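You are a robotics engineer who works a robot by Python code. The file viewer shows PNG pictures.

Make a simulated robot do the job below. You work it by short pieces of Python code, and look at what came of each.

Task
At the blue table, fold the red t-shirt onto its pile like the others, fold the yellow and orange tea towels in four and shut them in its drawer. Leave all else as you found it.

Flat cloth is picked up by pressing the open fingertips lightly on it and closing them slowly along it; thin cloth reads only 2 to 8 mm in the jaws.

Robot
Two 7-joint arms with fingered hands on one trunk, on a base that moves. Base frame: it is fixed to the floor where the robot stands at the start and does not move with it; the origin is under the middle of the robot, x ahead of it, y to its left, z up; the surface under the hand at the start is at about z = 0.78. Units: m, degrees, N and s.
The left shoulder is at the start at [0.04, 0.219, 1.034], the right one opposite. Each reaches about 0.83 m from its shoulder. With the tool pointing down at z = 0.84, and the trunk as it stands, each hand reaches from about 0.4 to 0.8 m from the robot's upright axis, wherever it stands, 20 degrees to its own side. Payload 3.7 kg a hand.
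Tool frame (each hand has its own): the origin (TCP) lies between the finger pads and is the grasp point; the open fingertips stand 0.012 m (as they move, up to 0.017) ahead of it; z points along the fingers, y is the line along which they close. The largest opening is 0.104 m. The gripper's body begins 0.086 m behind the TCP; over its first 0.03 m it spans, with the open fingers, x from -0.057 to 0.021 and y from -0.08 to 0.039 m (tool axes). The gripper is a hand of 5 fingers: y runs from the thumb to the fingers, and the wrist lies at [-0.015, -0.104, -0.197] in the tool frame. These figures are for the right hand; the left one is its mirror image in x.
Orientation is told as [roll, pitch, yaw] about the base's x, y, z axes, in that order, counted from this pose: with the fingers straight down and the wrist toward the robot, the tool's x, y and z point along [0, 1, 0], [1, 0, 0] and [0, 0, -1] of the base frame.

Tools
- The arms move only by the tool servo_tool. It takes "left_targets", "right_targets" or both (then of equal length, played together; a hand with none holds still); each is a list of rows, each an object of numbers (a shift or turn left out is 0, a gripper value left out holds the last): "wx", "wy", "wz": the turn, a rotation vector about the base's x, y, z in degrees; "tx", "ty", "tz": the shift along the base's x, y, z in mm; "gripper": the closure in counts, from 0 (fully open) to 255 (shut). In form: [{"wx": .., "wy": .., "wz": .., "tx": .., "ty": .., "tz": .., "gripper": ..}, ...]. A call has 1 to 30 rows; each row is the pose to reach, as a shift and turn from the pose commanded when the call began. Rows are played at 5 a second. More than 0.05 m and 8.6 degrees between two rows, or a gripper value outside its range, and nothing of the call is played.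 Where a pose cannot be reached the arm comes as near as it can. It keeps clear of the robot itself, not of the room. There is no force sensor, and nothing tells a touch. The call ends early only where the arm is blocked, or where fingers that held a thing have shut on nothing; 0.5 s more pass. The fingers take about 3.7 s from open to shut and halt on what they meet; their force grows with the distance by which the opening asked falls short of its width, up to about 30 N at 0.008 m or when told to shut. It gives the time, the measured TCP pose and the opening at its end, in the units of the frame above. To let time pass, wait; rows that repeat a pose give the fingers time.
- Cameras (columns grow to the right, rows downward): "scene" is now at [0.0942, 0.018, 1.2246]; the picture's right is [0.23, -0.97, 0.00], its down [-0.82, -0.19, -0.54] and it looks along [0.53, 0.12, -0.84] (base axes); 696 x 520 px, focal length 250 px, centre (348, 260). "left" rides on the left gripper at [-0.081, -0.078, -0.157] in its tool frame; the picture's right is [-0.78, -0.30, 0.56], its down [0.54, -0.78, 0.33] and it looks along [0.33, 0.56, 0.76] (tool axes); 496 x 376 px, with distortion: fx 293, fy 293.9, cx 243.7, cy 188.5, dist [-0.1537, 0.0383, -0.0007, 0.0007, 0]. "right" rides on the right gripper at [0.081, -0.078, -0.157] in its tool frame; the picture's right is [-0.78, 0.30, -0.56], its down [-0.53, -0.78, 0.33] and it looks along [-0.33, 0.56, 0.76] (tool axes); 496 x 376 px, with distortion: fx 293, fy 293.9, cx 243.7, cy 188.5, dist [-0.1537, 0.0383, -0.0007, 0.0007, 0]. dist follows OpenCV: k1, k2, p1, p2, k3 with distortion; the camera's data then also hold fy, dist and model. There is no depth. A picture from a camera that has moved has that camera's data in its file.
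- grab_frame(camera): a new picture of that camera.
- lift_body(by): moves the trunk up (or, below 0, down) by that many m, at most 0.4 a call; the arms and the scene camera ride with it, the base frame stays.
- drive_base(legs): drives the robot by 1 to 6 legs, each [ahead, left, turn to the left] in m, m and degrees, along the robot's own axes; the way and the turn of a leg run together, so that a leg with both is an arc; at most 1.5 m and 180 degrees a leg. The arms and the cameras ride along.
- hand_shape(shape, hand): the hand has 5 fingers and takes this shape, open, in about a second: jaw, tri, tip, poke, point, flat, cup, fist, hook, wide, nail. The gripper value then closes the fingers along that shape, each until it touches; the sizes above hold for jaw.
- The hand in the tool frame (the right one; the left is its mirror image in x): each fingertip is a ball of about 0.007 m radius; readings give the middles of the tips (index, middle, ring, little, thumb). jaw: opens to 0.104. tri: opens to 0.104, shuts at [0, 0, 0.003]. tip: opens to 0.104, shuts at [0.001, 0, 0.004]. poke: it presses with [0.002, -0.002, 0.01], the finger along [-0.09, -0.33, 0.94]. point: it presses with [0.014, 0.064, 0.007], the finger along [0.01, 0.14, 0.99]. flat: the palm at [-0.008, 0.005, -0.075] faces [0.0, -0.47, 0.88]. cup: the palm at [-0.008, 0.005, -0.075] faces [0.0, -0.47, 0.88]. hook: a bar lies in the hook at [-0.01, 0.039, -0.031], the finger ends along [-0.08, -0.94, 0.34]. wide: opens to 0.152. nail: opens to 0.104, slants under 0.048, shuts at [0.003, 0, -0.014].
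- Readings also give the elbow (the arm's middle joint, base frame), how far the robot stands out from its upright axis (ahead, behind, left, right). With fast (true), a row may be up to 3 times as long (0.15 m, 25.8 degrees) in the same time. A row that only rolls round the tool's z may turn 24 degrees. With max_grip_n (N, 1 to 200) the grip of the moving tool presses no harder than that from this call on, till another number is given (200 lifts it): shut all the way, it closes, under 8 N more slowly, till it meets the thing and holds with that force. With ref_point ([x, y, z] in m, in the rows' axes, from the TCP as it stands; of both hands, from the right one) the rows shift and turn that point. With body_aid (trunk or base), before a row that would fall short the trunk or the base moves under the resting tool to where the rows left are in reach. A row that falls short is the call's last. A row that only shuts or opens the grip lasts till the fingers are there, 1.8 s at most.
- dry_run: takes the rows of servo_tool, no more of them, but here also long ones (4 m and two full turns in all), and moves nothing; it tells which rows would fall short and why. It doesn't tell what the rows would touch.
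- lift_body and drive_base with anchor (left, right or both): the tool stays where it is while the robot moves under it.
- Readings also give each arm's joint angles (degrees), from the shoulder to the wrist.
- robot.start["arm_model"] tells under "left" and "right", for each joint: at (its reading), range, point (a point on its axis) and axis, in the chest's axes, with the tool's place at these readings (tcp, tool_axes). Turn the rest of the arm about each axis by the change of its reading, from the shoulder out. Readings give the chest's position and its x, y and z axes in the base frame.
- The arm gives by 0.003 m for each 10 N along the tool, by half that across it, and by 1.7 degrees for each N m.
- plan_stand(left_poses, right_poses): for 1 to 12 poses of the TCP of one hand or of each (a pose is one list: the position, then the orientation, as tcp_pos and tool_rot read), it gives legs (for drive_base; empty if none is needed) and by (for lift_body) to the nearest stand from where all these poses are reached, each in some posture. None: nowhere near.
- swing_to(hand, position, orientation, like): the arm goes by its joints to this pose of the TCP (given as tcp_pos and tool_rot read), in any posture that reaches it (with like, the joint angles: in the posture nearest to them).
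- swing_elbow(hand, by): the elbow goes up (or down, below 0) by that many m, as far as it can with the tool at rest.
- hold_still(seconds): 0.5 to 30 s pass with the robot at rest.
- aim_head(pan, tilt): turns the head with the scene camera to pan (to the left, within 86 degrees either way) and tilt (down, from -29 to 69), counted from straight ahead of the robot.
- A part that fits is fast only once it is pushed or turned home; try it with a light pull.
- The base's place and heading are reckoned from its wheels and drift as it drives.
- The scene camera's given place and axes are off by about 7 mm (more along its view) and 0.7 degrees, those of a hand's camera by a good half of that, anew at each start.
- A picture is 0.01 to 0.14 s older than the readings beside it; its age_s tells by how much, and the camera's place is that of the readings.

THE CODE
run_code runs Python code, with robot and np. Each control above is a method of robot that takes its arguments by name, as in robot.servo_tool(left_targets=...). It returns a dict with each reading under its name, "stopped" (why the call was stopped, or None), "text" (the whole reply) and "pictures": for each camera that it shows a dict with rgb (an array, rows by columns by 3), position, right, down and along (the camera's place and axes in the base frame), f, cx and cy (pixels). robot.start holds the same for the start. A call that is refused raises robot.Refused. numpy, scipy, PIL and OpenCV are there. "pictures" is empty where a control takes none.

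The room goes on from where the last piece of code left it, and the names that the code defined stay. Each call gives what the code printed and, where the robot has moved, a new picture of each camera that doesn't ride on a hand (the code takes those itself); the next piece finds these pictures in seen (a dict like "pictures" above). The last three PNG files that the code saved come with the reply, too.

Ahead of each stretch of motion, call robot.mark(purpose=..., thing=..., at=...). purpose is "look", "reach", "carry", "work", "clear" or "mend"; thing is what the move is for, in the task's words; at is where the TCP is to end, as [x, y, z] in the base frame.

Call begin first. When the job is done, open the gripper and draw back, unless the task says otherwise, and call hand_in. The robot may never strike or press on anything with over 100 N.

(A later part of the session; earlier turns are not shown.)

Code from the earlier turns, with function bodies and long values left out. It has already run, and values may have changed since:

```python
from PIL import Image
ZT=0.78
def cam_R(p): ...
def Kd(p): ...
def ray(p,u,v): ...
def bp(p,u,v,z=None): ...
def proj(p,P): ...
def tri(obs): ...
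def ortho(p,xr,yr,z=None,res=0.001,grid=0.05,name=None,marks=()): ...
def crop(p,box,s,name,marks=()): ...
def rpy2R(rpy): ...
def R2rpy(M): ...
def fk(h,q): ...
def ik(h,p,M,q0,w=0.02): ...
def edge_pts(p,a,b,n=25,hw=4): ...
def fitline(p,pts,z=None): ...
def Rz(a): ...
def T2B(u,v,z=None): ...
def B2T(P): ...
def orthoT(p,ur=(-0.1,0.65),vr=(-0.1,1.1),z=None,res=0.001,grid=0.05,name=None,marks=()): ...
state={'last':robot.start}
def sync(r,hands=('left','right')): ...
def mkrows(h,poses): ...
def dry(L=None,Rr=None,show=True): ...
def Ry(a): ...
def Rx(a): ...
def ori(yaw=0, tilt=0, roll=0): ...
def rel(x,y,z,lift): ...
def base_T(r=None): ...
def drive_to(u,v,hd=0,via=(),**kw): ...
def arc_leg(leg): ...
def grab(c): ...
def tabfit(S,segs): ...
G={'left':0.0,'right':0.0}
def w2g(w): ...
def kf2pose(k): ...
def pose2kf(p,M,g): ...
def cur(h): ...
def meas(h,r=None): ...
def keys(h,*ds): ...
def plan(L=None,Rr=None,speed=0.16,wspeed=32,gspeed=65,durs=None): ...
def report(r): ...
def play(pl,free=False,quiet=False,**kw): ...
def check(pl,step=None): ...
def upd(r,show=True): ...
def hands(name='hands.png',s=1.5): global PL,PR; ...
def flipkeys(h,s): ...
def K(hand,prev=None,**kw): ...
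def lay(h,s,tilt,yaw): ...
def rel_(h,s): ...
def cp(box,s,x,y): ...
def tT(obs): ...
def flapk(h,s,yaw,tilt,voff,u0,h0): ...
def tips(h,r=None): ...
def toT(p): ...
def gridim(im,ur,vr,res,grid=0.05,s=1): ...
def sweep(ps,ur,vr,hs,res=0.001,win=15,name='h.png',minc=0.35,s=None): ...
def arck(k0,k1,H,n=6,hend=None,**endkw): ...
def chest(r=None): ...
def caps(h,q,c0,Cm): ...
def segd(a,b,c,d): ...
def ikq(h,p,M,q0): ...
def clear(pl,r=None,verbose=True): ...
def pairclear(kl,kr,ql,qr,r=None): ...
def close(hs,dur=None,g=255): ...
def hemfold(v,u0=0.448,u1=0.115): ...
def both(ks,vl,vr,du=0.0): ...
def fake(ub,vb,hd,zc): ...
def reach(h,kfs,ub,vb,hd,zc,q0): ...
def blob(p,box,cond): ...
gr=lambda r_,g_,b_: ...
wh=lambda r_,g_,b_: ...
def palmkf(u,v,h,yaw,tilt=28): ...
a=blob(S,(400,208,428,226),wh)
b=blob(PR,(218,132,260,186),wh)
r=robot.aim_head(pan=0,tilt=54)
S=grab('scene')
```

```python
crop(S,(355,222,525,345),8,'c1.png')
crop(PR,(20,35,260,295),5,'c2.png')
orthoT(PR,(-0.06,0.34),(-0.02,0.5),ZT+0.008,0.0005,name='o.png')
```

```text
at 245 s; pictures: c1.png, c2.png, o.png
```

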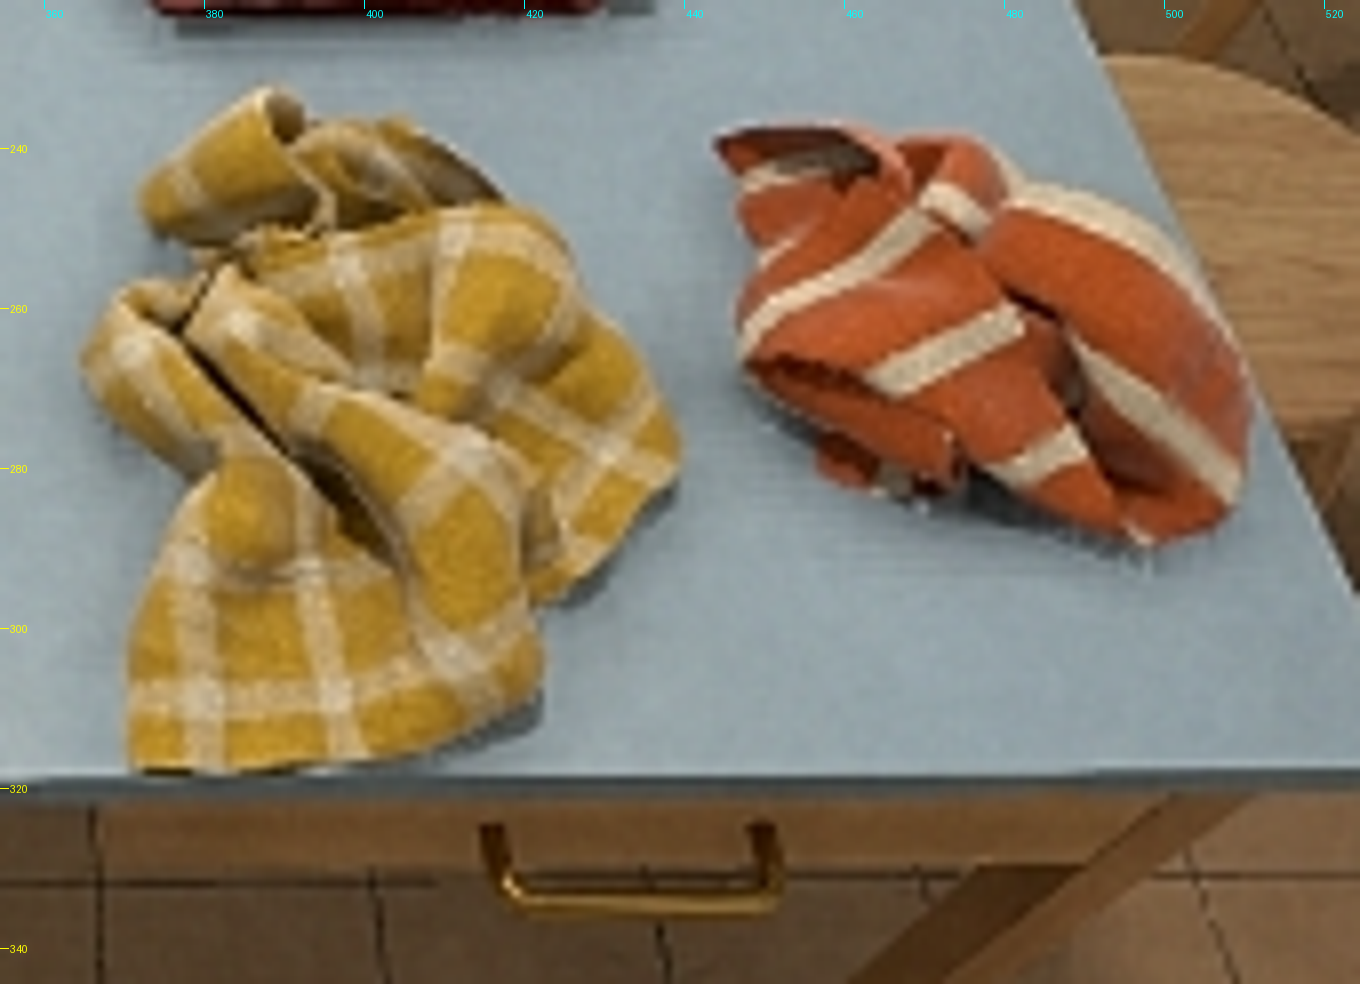

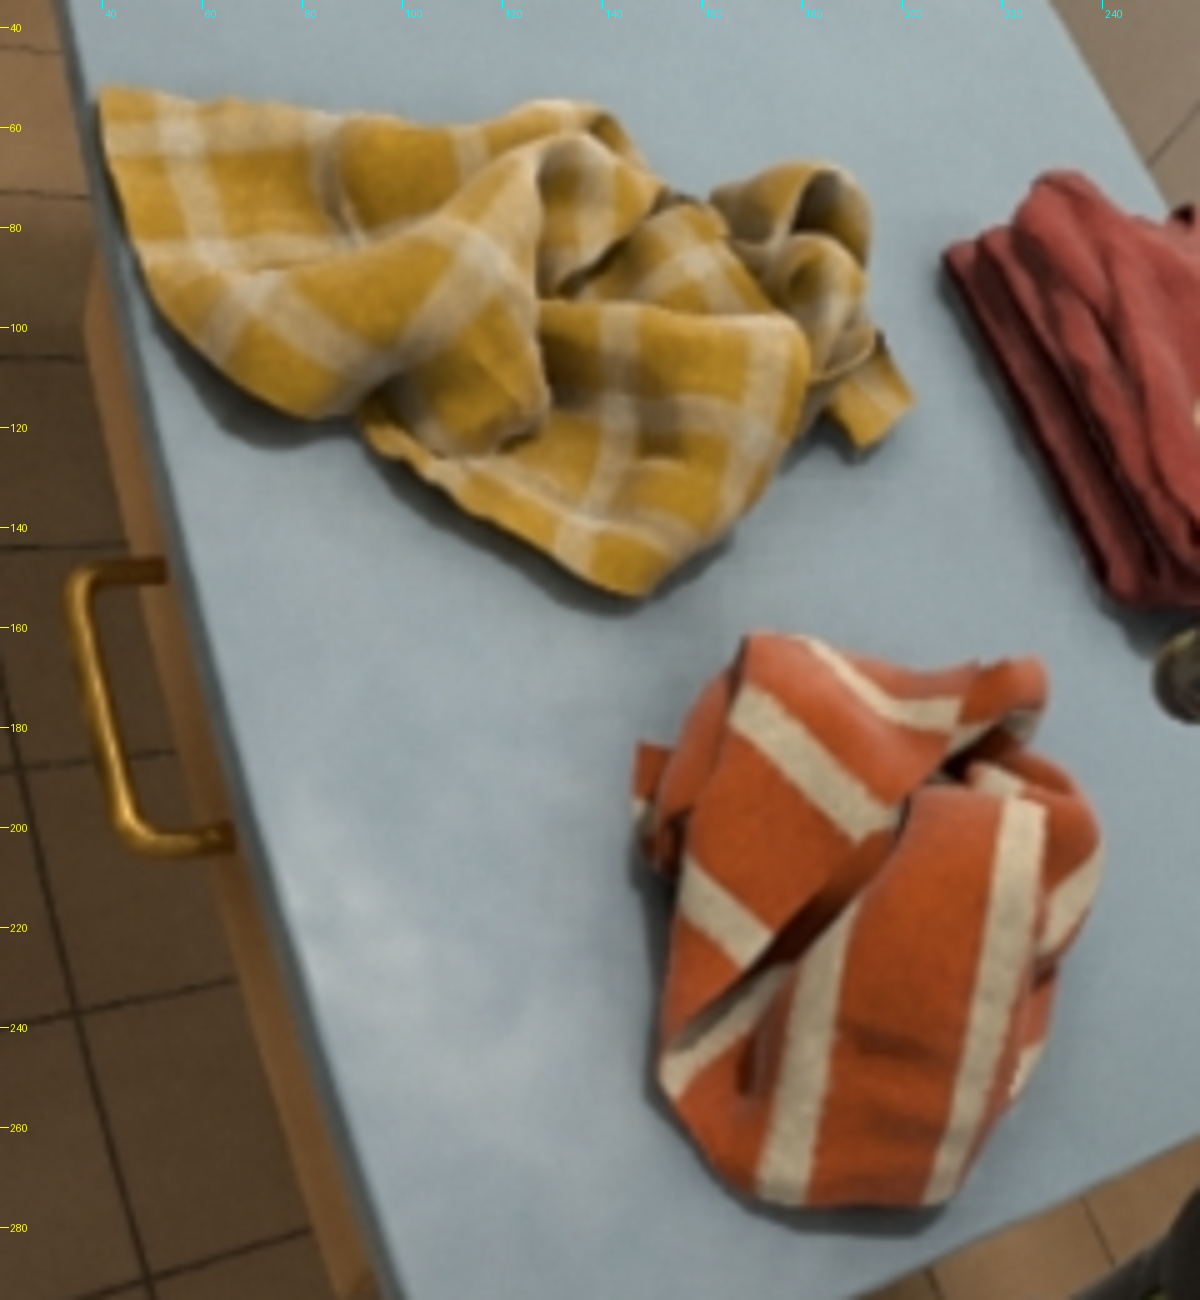

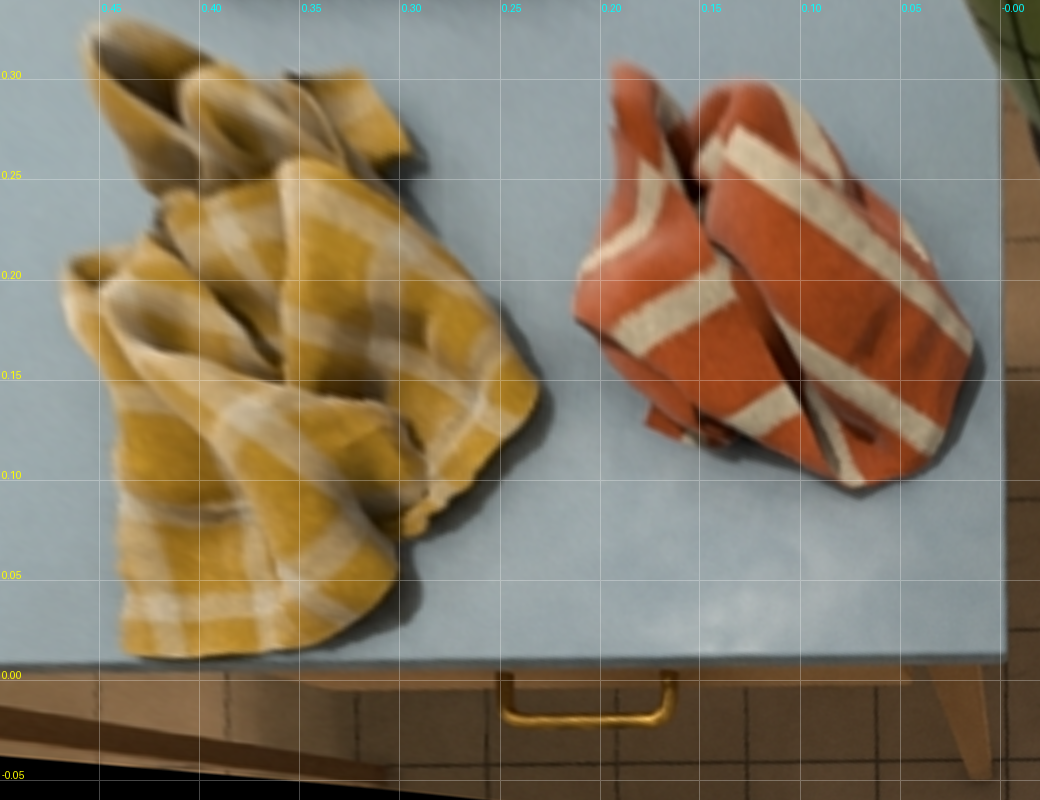

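```python
for n,a,b in [('hL',(418,333),(35,151)),('hR',(450.5,333.8),(46,202)),('A',(370.5,318),(39.5,52)),('B',(439.7,279),(148,153.5)),
              ('mid',(421,297),(92,122)),('crossB',(430.5,278.5),(137,140)),('crossA',(380,308.5),(56,61)),('crossA2',(396,308),(62,85)),('crossA3',(411,303),(70,94)),
              ('Ocorner',(456,280.5),(147,183)),('O2',(443.5,240),(227,166)),('O3',(447.5,266),(169,162)),('O4',(497.5,289),(153,251))]:
    print(n,tT([(S,*a),(PR,*b)]))
print(state['last']['text'])
```

```text
hL (array([-0.0092,  0.2984, -0.0773]), array([0.0061, 0.0061]))
hR (array([-0.0112,  0.2047, -0.076 ]), array([0.0077, 0.0077]))
A (array([0.0075, 0.4421, 0.0006]), array([0.008, 0.008]))
B (array([0.1319, 0.227 , 0.0079]), array([0.0134, 0.0134]))
mid (array([0.0656, 0.2945, 0.0043]), array([0.0058, 0.0058]))
crossB (array([0.1275, 0.2555, 0.0078]), array([0.0079, 0.0079]))
crossA (array([0.0293, 0.4151, 0.0101]), array([0.0067, 0.0067]))
crossA2 (array([0.0333, 0.3696, 0.0028]), array([0.0062, 0.0062]))
crossA3 (array([0.0361, 0.3318, 0.0246]), array([0.0049, 0.0049]))
Ocorner (array([0.1225, 0.1788, 0.0022]), array([0.0072, 0.0072]))
O2 (array([0.2735, 0.184 , 0.0216]), array([0.0138, 0.0138]))
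O3 (array([0.1609, 0.2012, 0.0235]), array([0.0074, 0.0074]))
O4 (array([0.0887, 0.0712, 0.0104]), array([0.0078, 0.0078]))
time_s: 245.0
left_tcp_pos: [0.5605, 0.6453, 0.9917]
left_tool_rot: [0.3, -14.8, -28.0]
left_gripper_width: 0.0191
left_shape: jaw
left_fingertips: [[-0.0055, 0.0151, 0.004], [0.0107, 0.0162, 0.0033], [0.0274, 0.0167, 0.0003], [0.0426, 0.0192, -0.0123], [-0.0004, -0.0167, 0.003]]
left_joint angles: [24.3, 87.6, -40.0, 137.6, 35.3, -43.0, 56.0]
left_elbow: [0.284, 0.9781, 1.2062]
right_tcp_pos: [0.3962, -0.0965, 1.0247]
right_tool_rot: [0.1, -9.9, 32.7]
right_gripper_width: 0.1032
right_shape: jaw
right_fingertips: [[0.0061, 0.0578, 0.0028], [-0.011, 0.059, 0.0035], [-0.0268, 0.0597, 0.0001], [-0.0427, 0.0559, -0.0197], [0.0001, -0.059, 0.0023]]
right_joint angles: [10.0, 99.8, -25.6, 86.1, 147.9, -54.1, -75.3]
right_elbow: [0.031, -0.061, 1.272]
trunk travel left (down, up): [-0.461, 0.011]
robot x, y, heading: [0.1036, 0.4677, -12.8]
stands out: [0.49, 0.3, 0.6, 0.66]
chest position: [0.1021, 0.4693, 1.223]
chest axes: [[0.9747, -0.2234, -0.0008], [0.2234, 0.9747, 0.0007], [0.0006, -0.0008, 1.0]]
head pan, tilt: [0.1, 53.9]
at 245 s; pictures: none, as the robot has not moved
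```

```python
print({h:[ (j['range']) for j in robot.start['arm_model'][h]['joints']] if 'joints' in robot.start['arm_model'][h] else robot.start['arm_model'][h] for h in ('left','right')})
gA=w2g(0.034)
L_=keys('left',dict(u=0.03,v=0.56,h=0.15,yaw=-35,tilt=8,roll=0,g=gA),dict(u=0.030,v=0.425,h=0.07,yaw=-45,tilt=0))
R_=keys('right',dict(u=0.10,v=0.16,h=0.17,yaw=44,tilt=5,roll=0,g=100),dict(u=0.135,v=0.255,h=0.075,yaw=44,tilt=0,g=gA))
pl=plan(L_,R_); check(pl); clear(pl)
L2=L_+[K('left',L_[-1],h=0.013)]; R2=R_+[K('right',R_[-1],h=0.011)]
L2+=[K('left',L2[-1],u=0.07,v=0.47,h=0.25,yaw=-42,tilt=15)]; R2+=[K('right',R2[-1],u=0.12,v=0.27,h=0.25,yaw=20,tilt=15)]
L2+=[K('left',L2[-1],u=0.12,v=0.61,h=0.48,yaw=-35,tilt=35)]; R2+=[K('right',R2[-1],u=0.12,v=0.39,h=0.48,yaw=5,tilt=35)]
pl2=plan(L2,R2); check(pl2); clear(pl2)
r=state['last']
for h,ks in (('left',L2),('right',R2)):
    for q,e,el in reach(h,ks,*base_T(),1.223,r[h+'_joint angles']): print(h,q.round(0),round(e,4),el.round(2))
```

```text
{'left': {'at': [33.4, 48.87, -15.87, 113.24, 44.74, -90.55, 27.64], 'range': [[-66.0, 170.0], [-23.0, 147.0], [-147.0, 147.0], [2.0, 144.0], [-164.0, 164.0], [-115.0, 115.0], [-172.0, 172.0]], 'point': [[0.0383, 0.1498, 0.0008], [0.0383, 0.2183, 0.0008], [0.0729, 0.29, -0.0513], [0.1718, 0.4538, -0.1658], [0.2511, 0.4228, -0.1219], [0.3901, 0.3307, -0.0132], [0.4235, 0.3307, -0.0569]], 'axis': [[0.0, -1.0, -0.0008], [0.834, -0.0004, 0.5518], [-0.363, -0.7536, 0.548], [0.1718, -0.6321, -0.7556], [-0.6982, 0.4629, -0.546], [-0.3672, -0.8864, -0.282], [-0.6078, -0.0009, 0.7941]], 'slides': [False, False, False, False, False, False, False], 'tcp': [0.4961, 0.3158, -0.2096], 'tool_axes': [[-0.0014, 1.0, 0.0001], [1.0, 0.0014, 0.0075], [0.0075, 0.0001, -1.0]]}, 'right': {'at': [74.24, 32.85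, -59.39, 107.38, -131.84, 98.0, -120.26], 'range': [[-66.0, 170.0], [-23.0, 147.0], [-147.0, 147.0], [2.0, 144.0], [-164.0, 164.0], [-115.0, 115.0], [-172.0, 172.0]], 'point': [[0.0383, -0.1514, 0.0005], [0.0383, -0.2199, 0.0005], [0.1153, -0.2716, -0.0211], [0.3066, -0.3775, -0.0643], [0.3554, -0.3037, -0.0275], [0.4189, -0.1342, 0.0554], [0.4522, -0.1343, 0.0116]], 'axis': [[0.0, -1.0, -0.0008], [-0.27, 0.0008, -0.9629], [0.8089, -0.5423, -0.2272], [-0.0336, -0.4285, 0.9029], [0.3186, 0.8517, 0.416], [-0.6834, 0.5106, -0.5219], [0.6061, -0.0017, -0.7954]], 'slides': [False, False, False, False, False, False, False], 'tcp': [0.5245, -0.1193, -0.1413], 'tool_axes': [[0.0071, 1.0, 0.0033], [1.0, -0.0071, 0.0054], [0.0055, 0.0033, -1.0]]}}
14 rows (step 1 ): ['every row is in reach']
arm-arm (np.float64(0.119), (13, 'Lfingers', 'Rpalm')) table (np.float64(0.11), (13, 'Lpalm')) ikerr 0.0003
32 rows (step 2 ): ['every row is in reach']
arm-arm (np.float64(0.112), (31, 'Lcam', 'Rcam')) table (np.float64(0.053), (15, 'Rpalm')) ikerr 0.0003
left [ 35.  39. -54. 131.  28. -74.  36.] 0.0 [-0.17  0.91  1.02]
left [ 39.  14. -67. 105.  25. -72.  30.] 0.0 [-0.12  0.78  0.99]
left [ 35.  14. -70.  98.  21. -63.  28.] 0.0 [-0.14  0.78  0.97]
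left [ 50.  22. -53. 123.  35. -80.  32.] 0.0 [-0.09  0.83  1.04]
left [ 65.  39. -25. 124.  58. -79.  26.] 0.0 [-0.09  0.91  1.13]
right [ 24.  67. -23. 100.  90. -60. -31.] 0.0002 [-0.26 -0.01  1.11]
right [ 32.  48. -37.  93.  68. -59. -21.] 0.0 [-0.2   0.06  1.04]
right [ 28.  44. -39.  85.  67. -52. -27.] 0.0001 [-0.2   0.07  1.02]
right [ 32.  56. -24. 124.  49. -68.  25.] 0.0 [-0.22  0.03  1.07]
right [  73.   27.  -38.  129.   27. -108.   49.] 0.0003 [-0.05  0.15  1.16]
at 245 s; pictures: scene
```

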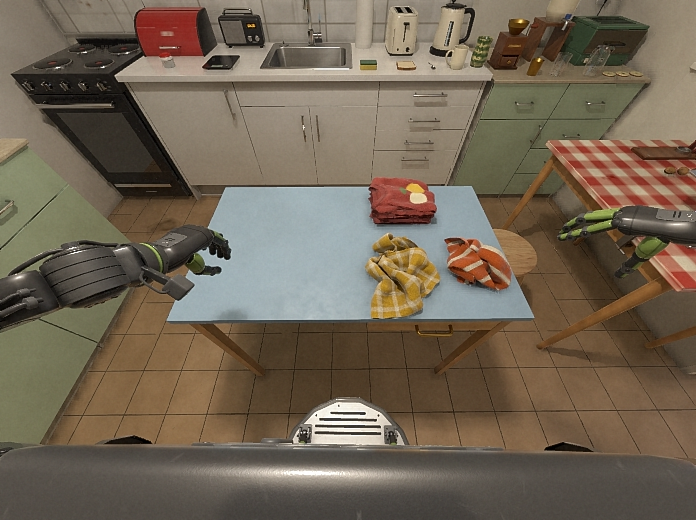

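```python
robot.mark(purpose='reach',thing='yellow tea towel',at=T2B(0.08,0.34,ZT+0.012).round(3).tolist())
S0,PR0=S,PR
r=play(pl,free=True)
hands('h.png',2)
S=grab('scene')
orthoT(PL,(-0.04,0.2),(0.3,0.54),ZT+0.003,0.0004,grid=0.02,name='oL.png')
orthoT(PR,(0.02,0.3),(0.12,0.40),ZT+0.01,0.0004,grid=0.02,name='oR.png')
```

```text
["left joints allow a turn about the tool's z of: [170.0, -70.0]", "right joints allow a turn about the tool's z of: [160.0, -150.0]"]
t=248.9 stopped=None
 left: uvh=[0.0306 0.4265 0.0695] ytr=[-44.8   0.2   0. ] w=0.0348 err_mm=[ 0.6  1.5 -0.5] elbow=[-0.12  0.79  0.99] q=[ 40  15 -69 106  25 -72  32]
 right: uvh=[0.1352 0.2549 0.0755] ytr=[44.1  0.1 -0.2] w=0.0331 err_mm=[ 0.2 -0.1  0.5] elbow=[-0.2   0.06  1.04] q=[ 32  48 -37  93  68 -59 -21]
at 249 s; pictures: scene, h.png, oL.png, oR.png
```

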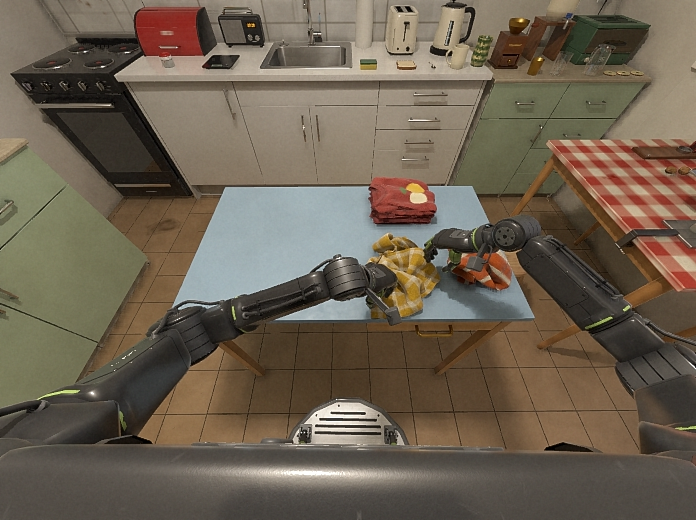

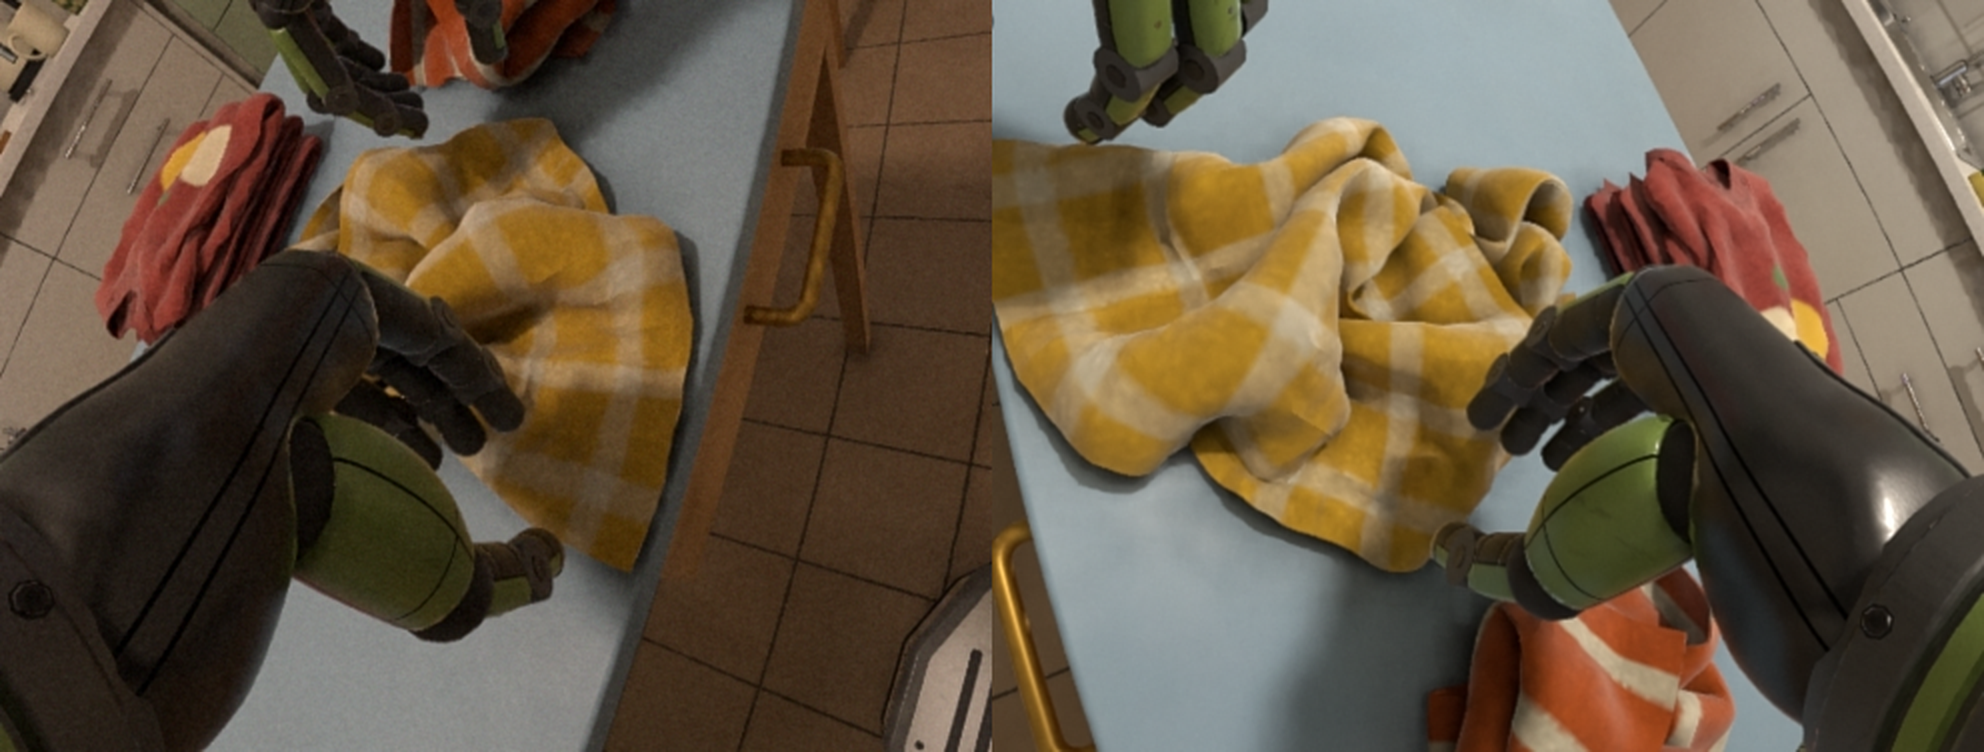

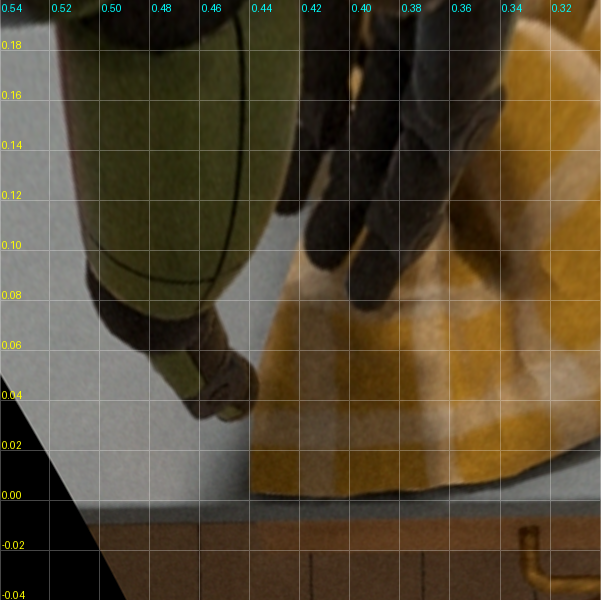

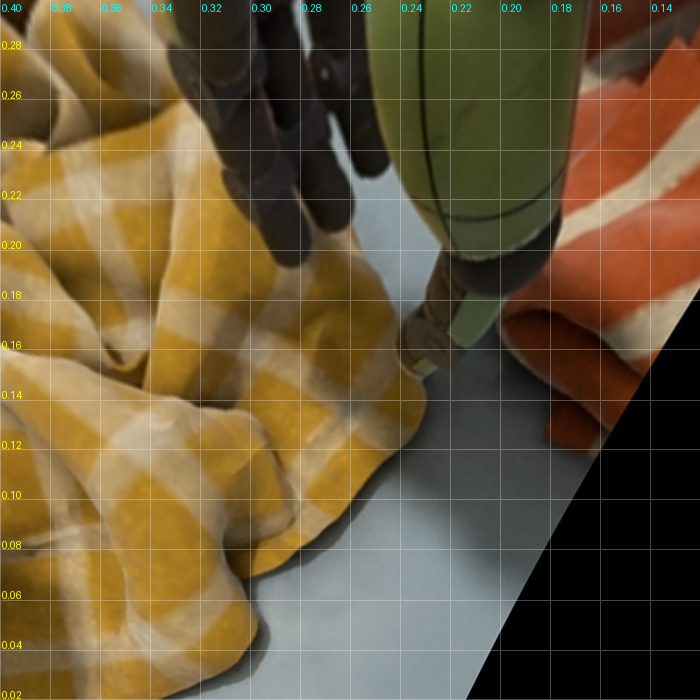

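```python
def enh(p,g=0.6):
    q=dict(p); q['rgb']=(255*(p['rgb']/255.)**g).astype(np.uint8); return q
crop(enh(PR,0.8),(70,50,300,300),5,'c1.png')
crop(enh(PL,0.6),(150,40,360,200),6,'c2.png')
crop(PR0,(80,70,215,165),10,'c3.png')
```

```text
at 249 s; pictures: c1.png, c2.png, c3.png
```

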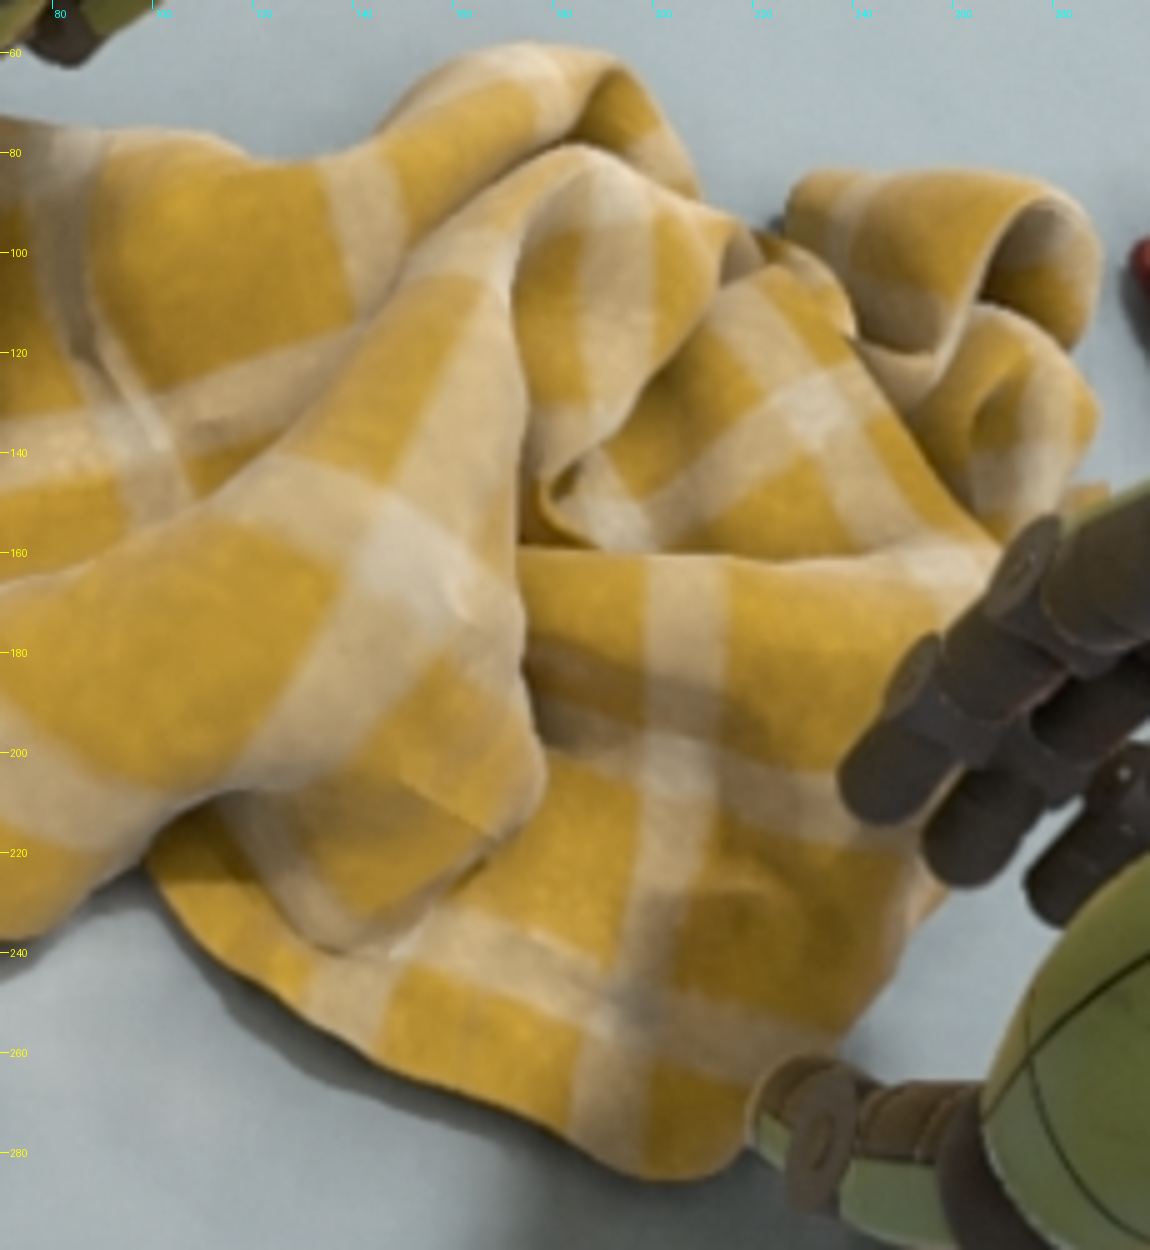

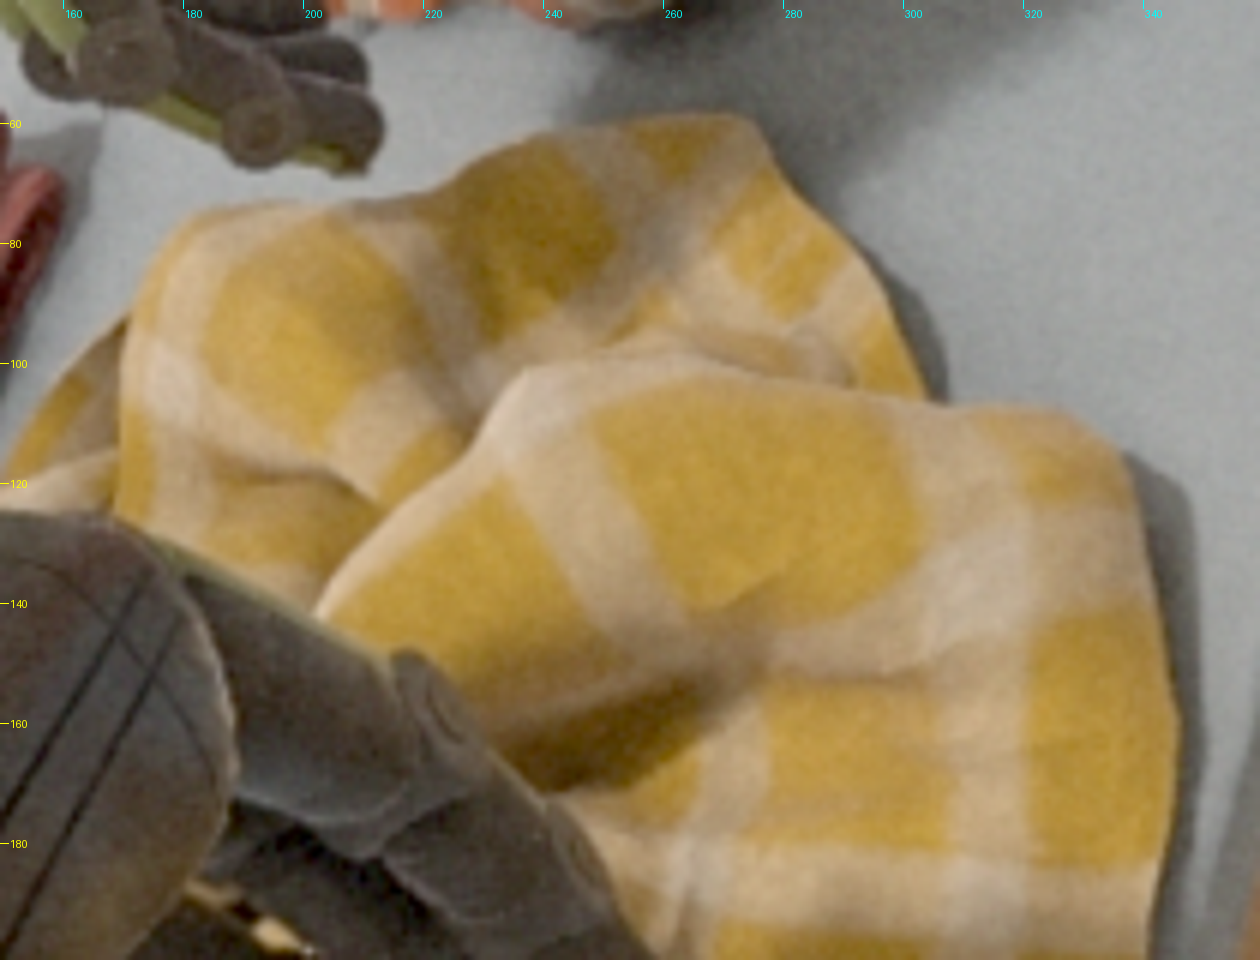

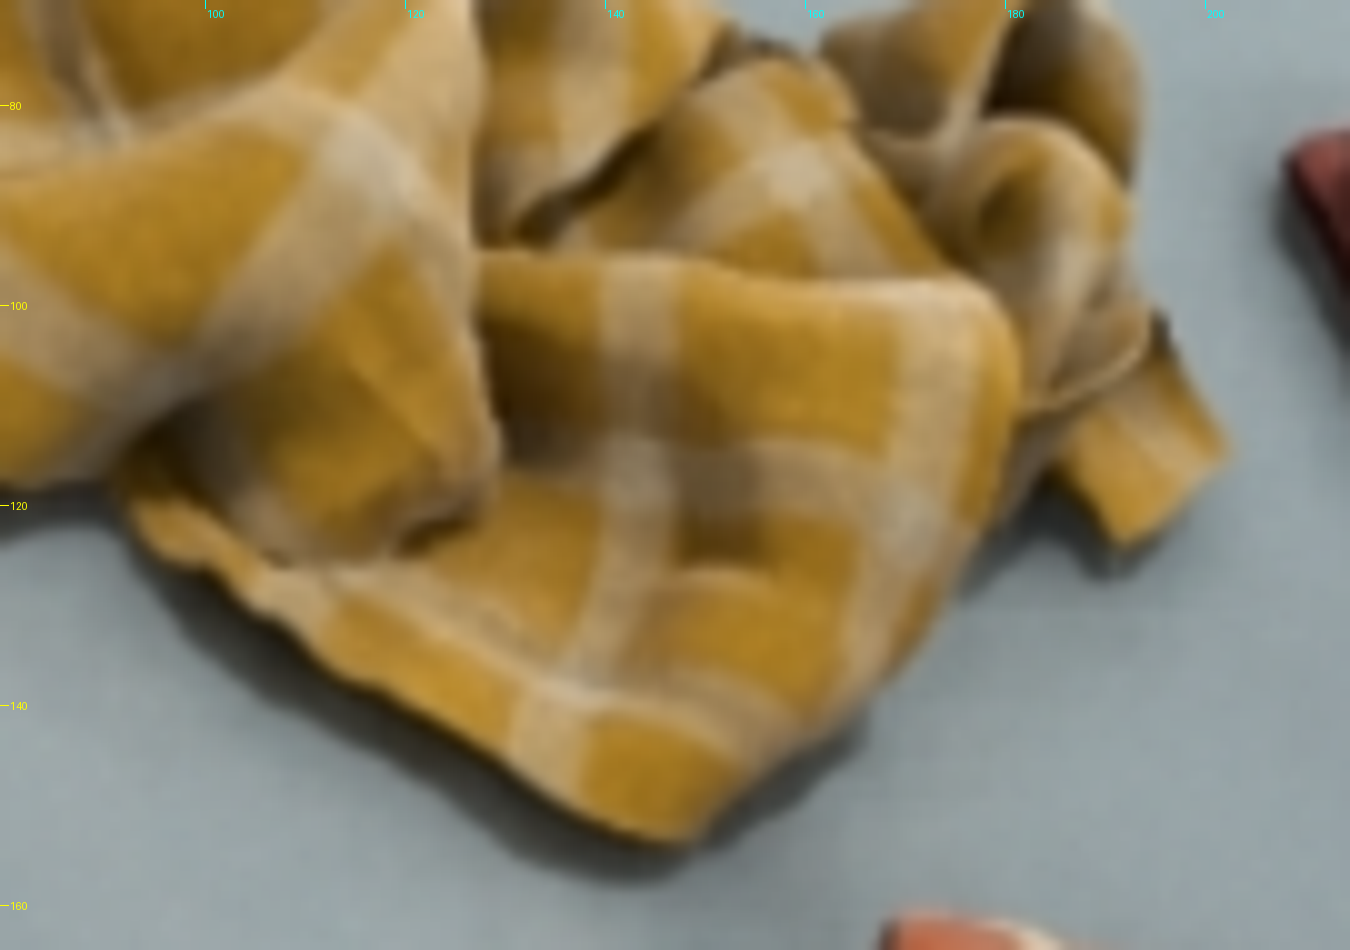

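```python
L_=keys('left',dict(u=0.032,v=0.412,h=0.03,yaw=-45,tilt=0,roll=0),dict(h=0.013))
pl=plan(L_,None,speed=[0.08,0.035])
r=play(pl)
print(tips('left').round(3))
PL=grab('left'); crop(enh(PL,0.7),(150,130,380,340),4,'c1.png')
```

```text
["left joints allow a turn about the tool's z of: [120.0, -60.0]"]
t=250.6 stopped=None
 left: uvh=[0.0323 0.412  0.0142] ytr=[-45.3  -0.    0. ] w=0.0354 err_mm=[0.3 0.  1.2] elbow=[-0.13  0.77  0.98] q=[ 38  13 -72  96  21 -63  31]
 right: uvh=[0.1344 0.255  0.0756] ytr=[44.1  0.1 -0.3] w=0.0331 err_mm=[-0.8  0.1  0.1] elbow=[-0.2   0.06  1.04] q=[ 32  48 -37  93  68 -59 -21]
[[0.044 0.391 0.011]
 [0.057 0.403 0.01 ]
 [0.07  0.415 0.014]
 [0.081 0.424 0.027]
 [0.015 0.43  0.012]]
at 251 s; pictures: scene, c1.png
```

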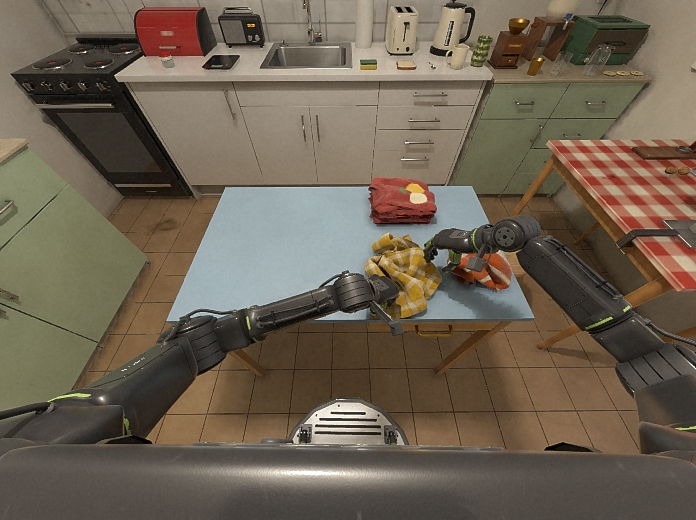

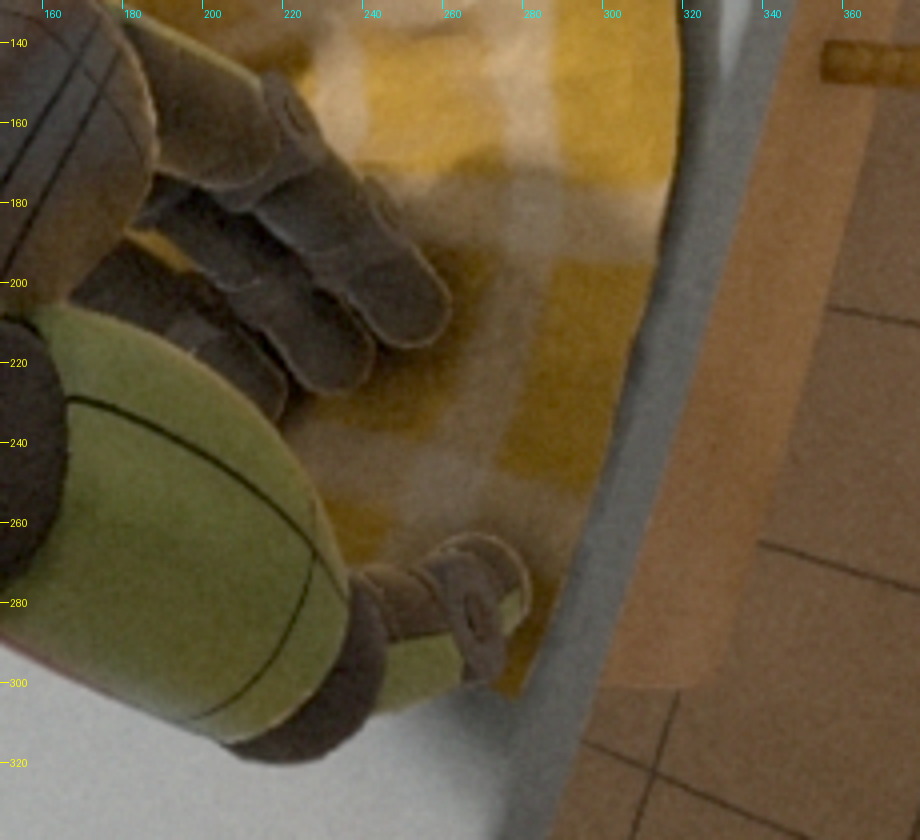

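```python
L_=keys('left',dict(h=0.011,dg=3))
r=play(plan(L_,None,durs=[0.2]))
r=close(['left'])
PL=grab('left'); crop(enh(PL,0.7),(150,130,380,340),4,'c1.png')
```

```text
["left joints allow a turn about the tool's z of: [120.0, -60.0]"]
t=251.3 stopped=None
 left: uvh=[0.033  0.4107 0.0136] ytr=[-45.3   0.3  -0.1] w=0.0287 err_mm=[ 1.  -1.3  2.6] elbow=[-0.13  0.77  0.98] q=[ 38  13 -72  96  21 -63  31]
 right: uvh=[0.1346 0.2549 0.0754] ytr=[44.   0.1 -0.2] w=0.0331 err_mm=[-0.6 -0.  -0.1] elbow=[-0.2   0.06  1.04] q=[ 32  48 -37  93  68 -59 -21]
["left joints allow a turn about the tool's z of: [120.0, -60.0]"]
t=254.4 stopped=None
 left: uvh=[0.0327 0.4108 0.0138] ytr=[-45.2   0.3  -0.1] w=0.0064 err_mm=[ 0.7 -1.2  2.8] elbow=[-0.13  0.77  0.98] q=[ 37  13 -72  96  21 -63  31]
 right: uvh=[0.1344 0.2549 0.0756] ytr=[44.   0.1 -0.2] w=0.0331 err_mm=[-0.8  0.   0.1] elbow=[-0.2   0.06  1.04] q=[ 32  48 -37  93  68 -59 -21]
left [[-9.9, 10.4, 2.8], [11.3, 8.6, 2.9], [28.3, 6.0, 0.1], [0.1, 0.1, -1.2]]
at 254 s; pictures: scene, c1.png
```

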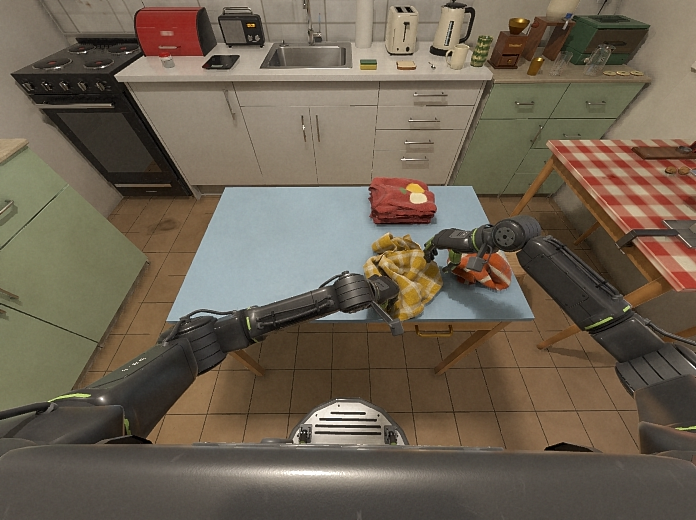

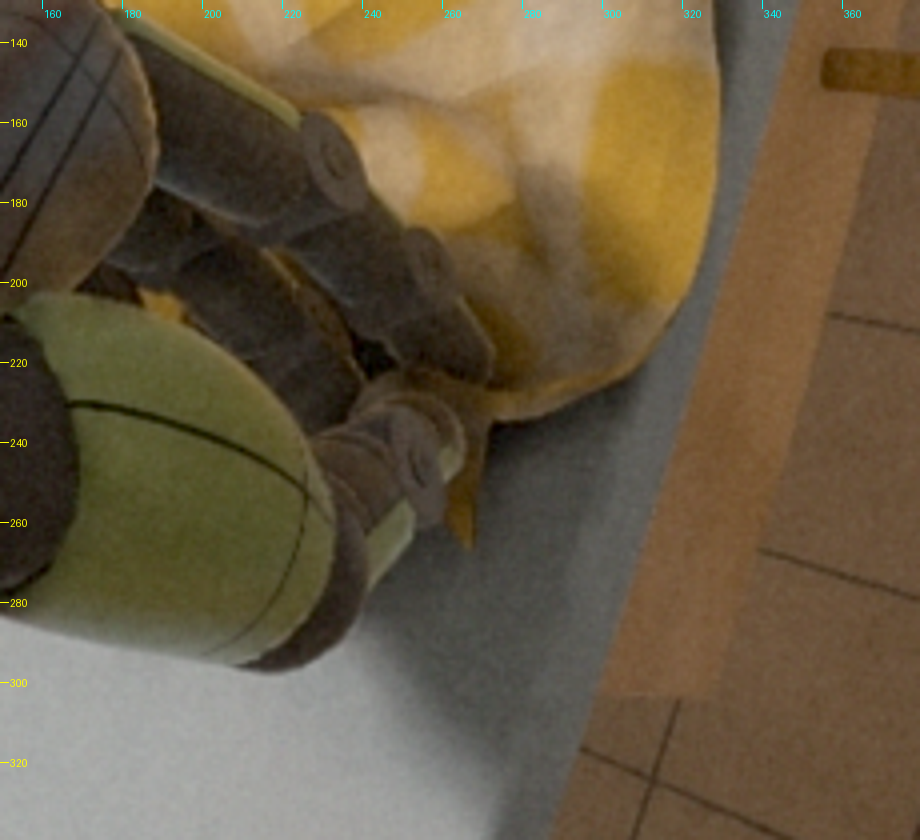

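```python
L_=keys('left',dict(h=0.06,u=0.035,v=0.42),dict(u=0.08,v=0.50,h=0.26,yaw=-45,tilt=15),dict(u=0.17,v=0.60,h=0.53,yaw=-45,tilt=42))
R_=keys('right',dict(u=0.12,v=0.24,h=0.115,tilt=5),dict(u=0.07,v=0.24,h=0.19,yaw=44,tilt=25,g=150),dict(u=0.05,v=0.30,h=0.24,yaw=45,tilt=45,g=130))
pl=plan(L_,R_,speed=[0.1,0.16,0.18]); ok=check(pl); clear(pl)
r=state['last']
for h,ks in (('left',L_),('right',R_)):
    for q,e,el in reach(h,ks,*base_T(),1.223,r[h+'_joint angles']): print(h,q.round(0),round(e,4),el.round(2))
if ok:
    robot.mark(purpose='work',thing='yellow tea towel',at=T2B(0.17,0.60,ZT+0.53).round(3).tolist())
    r=play(pl,free=True); hands('h.png',2); S=grab('scene'); crop(S,(200,60,480,340),4,'c1.png')
```

```text
18 rows (step 1 ): ['every row is in reach']
arm-arm (np.float64(0.114), (0, 'Lfingers', 'Rfingers')) table (np.float64(0.066), (0, 'Lpalm')) ikerr 0.0003
left [ 41.  14. -70. 102.  25. -70.  31.] 0.0 [-0.12  0.78  0.99]
left [ 53.  30. -52. 123.  44. -74.  29.] 0.0003 [-0.09  0.87  1.06]
left [ 72.  38. -29. 107.  72. -63.  10.] 0.0 [-0.08  0.91  1.16]
right [ 28.  55. -32. 100.  74. -56. -21.] 0.0001 [-0.23  0.03  1.06]
right [ -0.  73. -13. 117.  97. -29. -32.] 0.0 [-0.31 -0.02  1.13]
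right [-15.  63.   0. 126. 110. -17. -51.] 0.0001 [-0.35  0.    1.08]
["left joints allow a turn about the tool's z of: [170.0, -160.0]", "right joints allow a turn about the tool's z of: [0.0, -190.0]"]
t=259.6 stopped=None
 left: uvh=[0.1699 0.6006 0.5293] ytr=[-45.4  41.7   0.4] w=0.0020 err_mm=[-0.1  0.6 -0.7] elbow=[-0.07  0.9   1.16] q=[ 71  36 -27 107  70 -66  10]
 right: uvh=[0.0496 0.3006 0.2406] ytr=[44.6 44.7  0.1] w=0.0496 err_mm=[-0.4  0.6  0.6] elbow=[-0.35  0.01  1.08] q=[-15  62   2 127 107 -19 -48]
at 262 s; pictures: scene, h.png, c1.png
```

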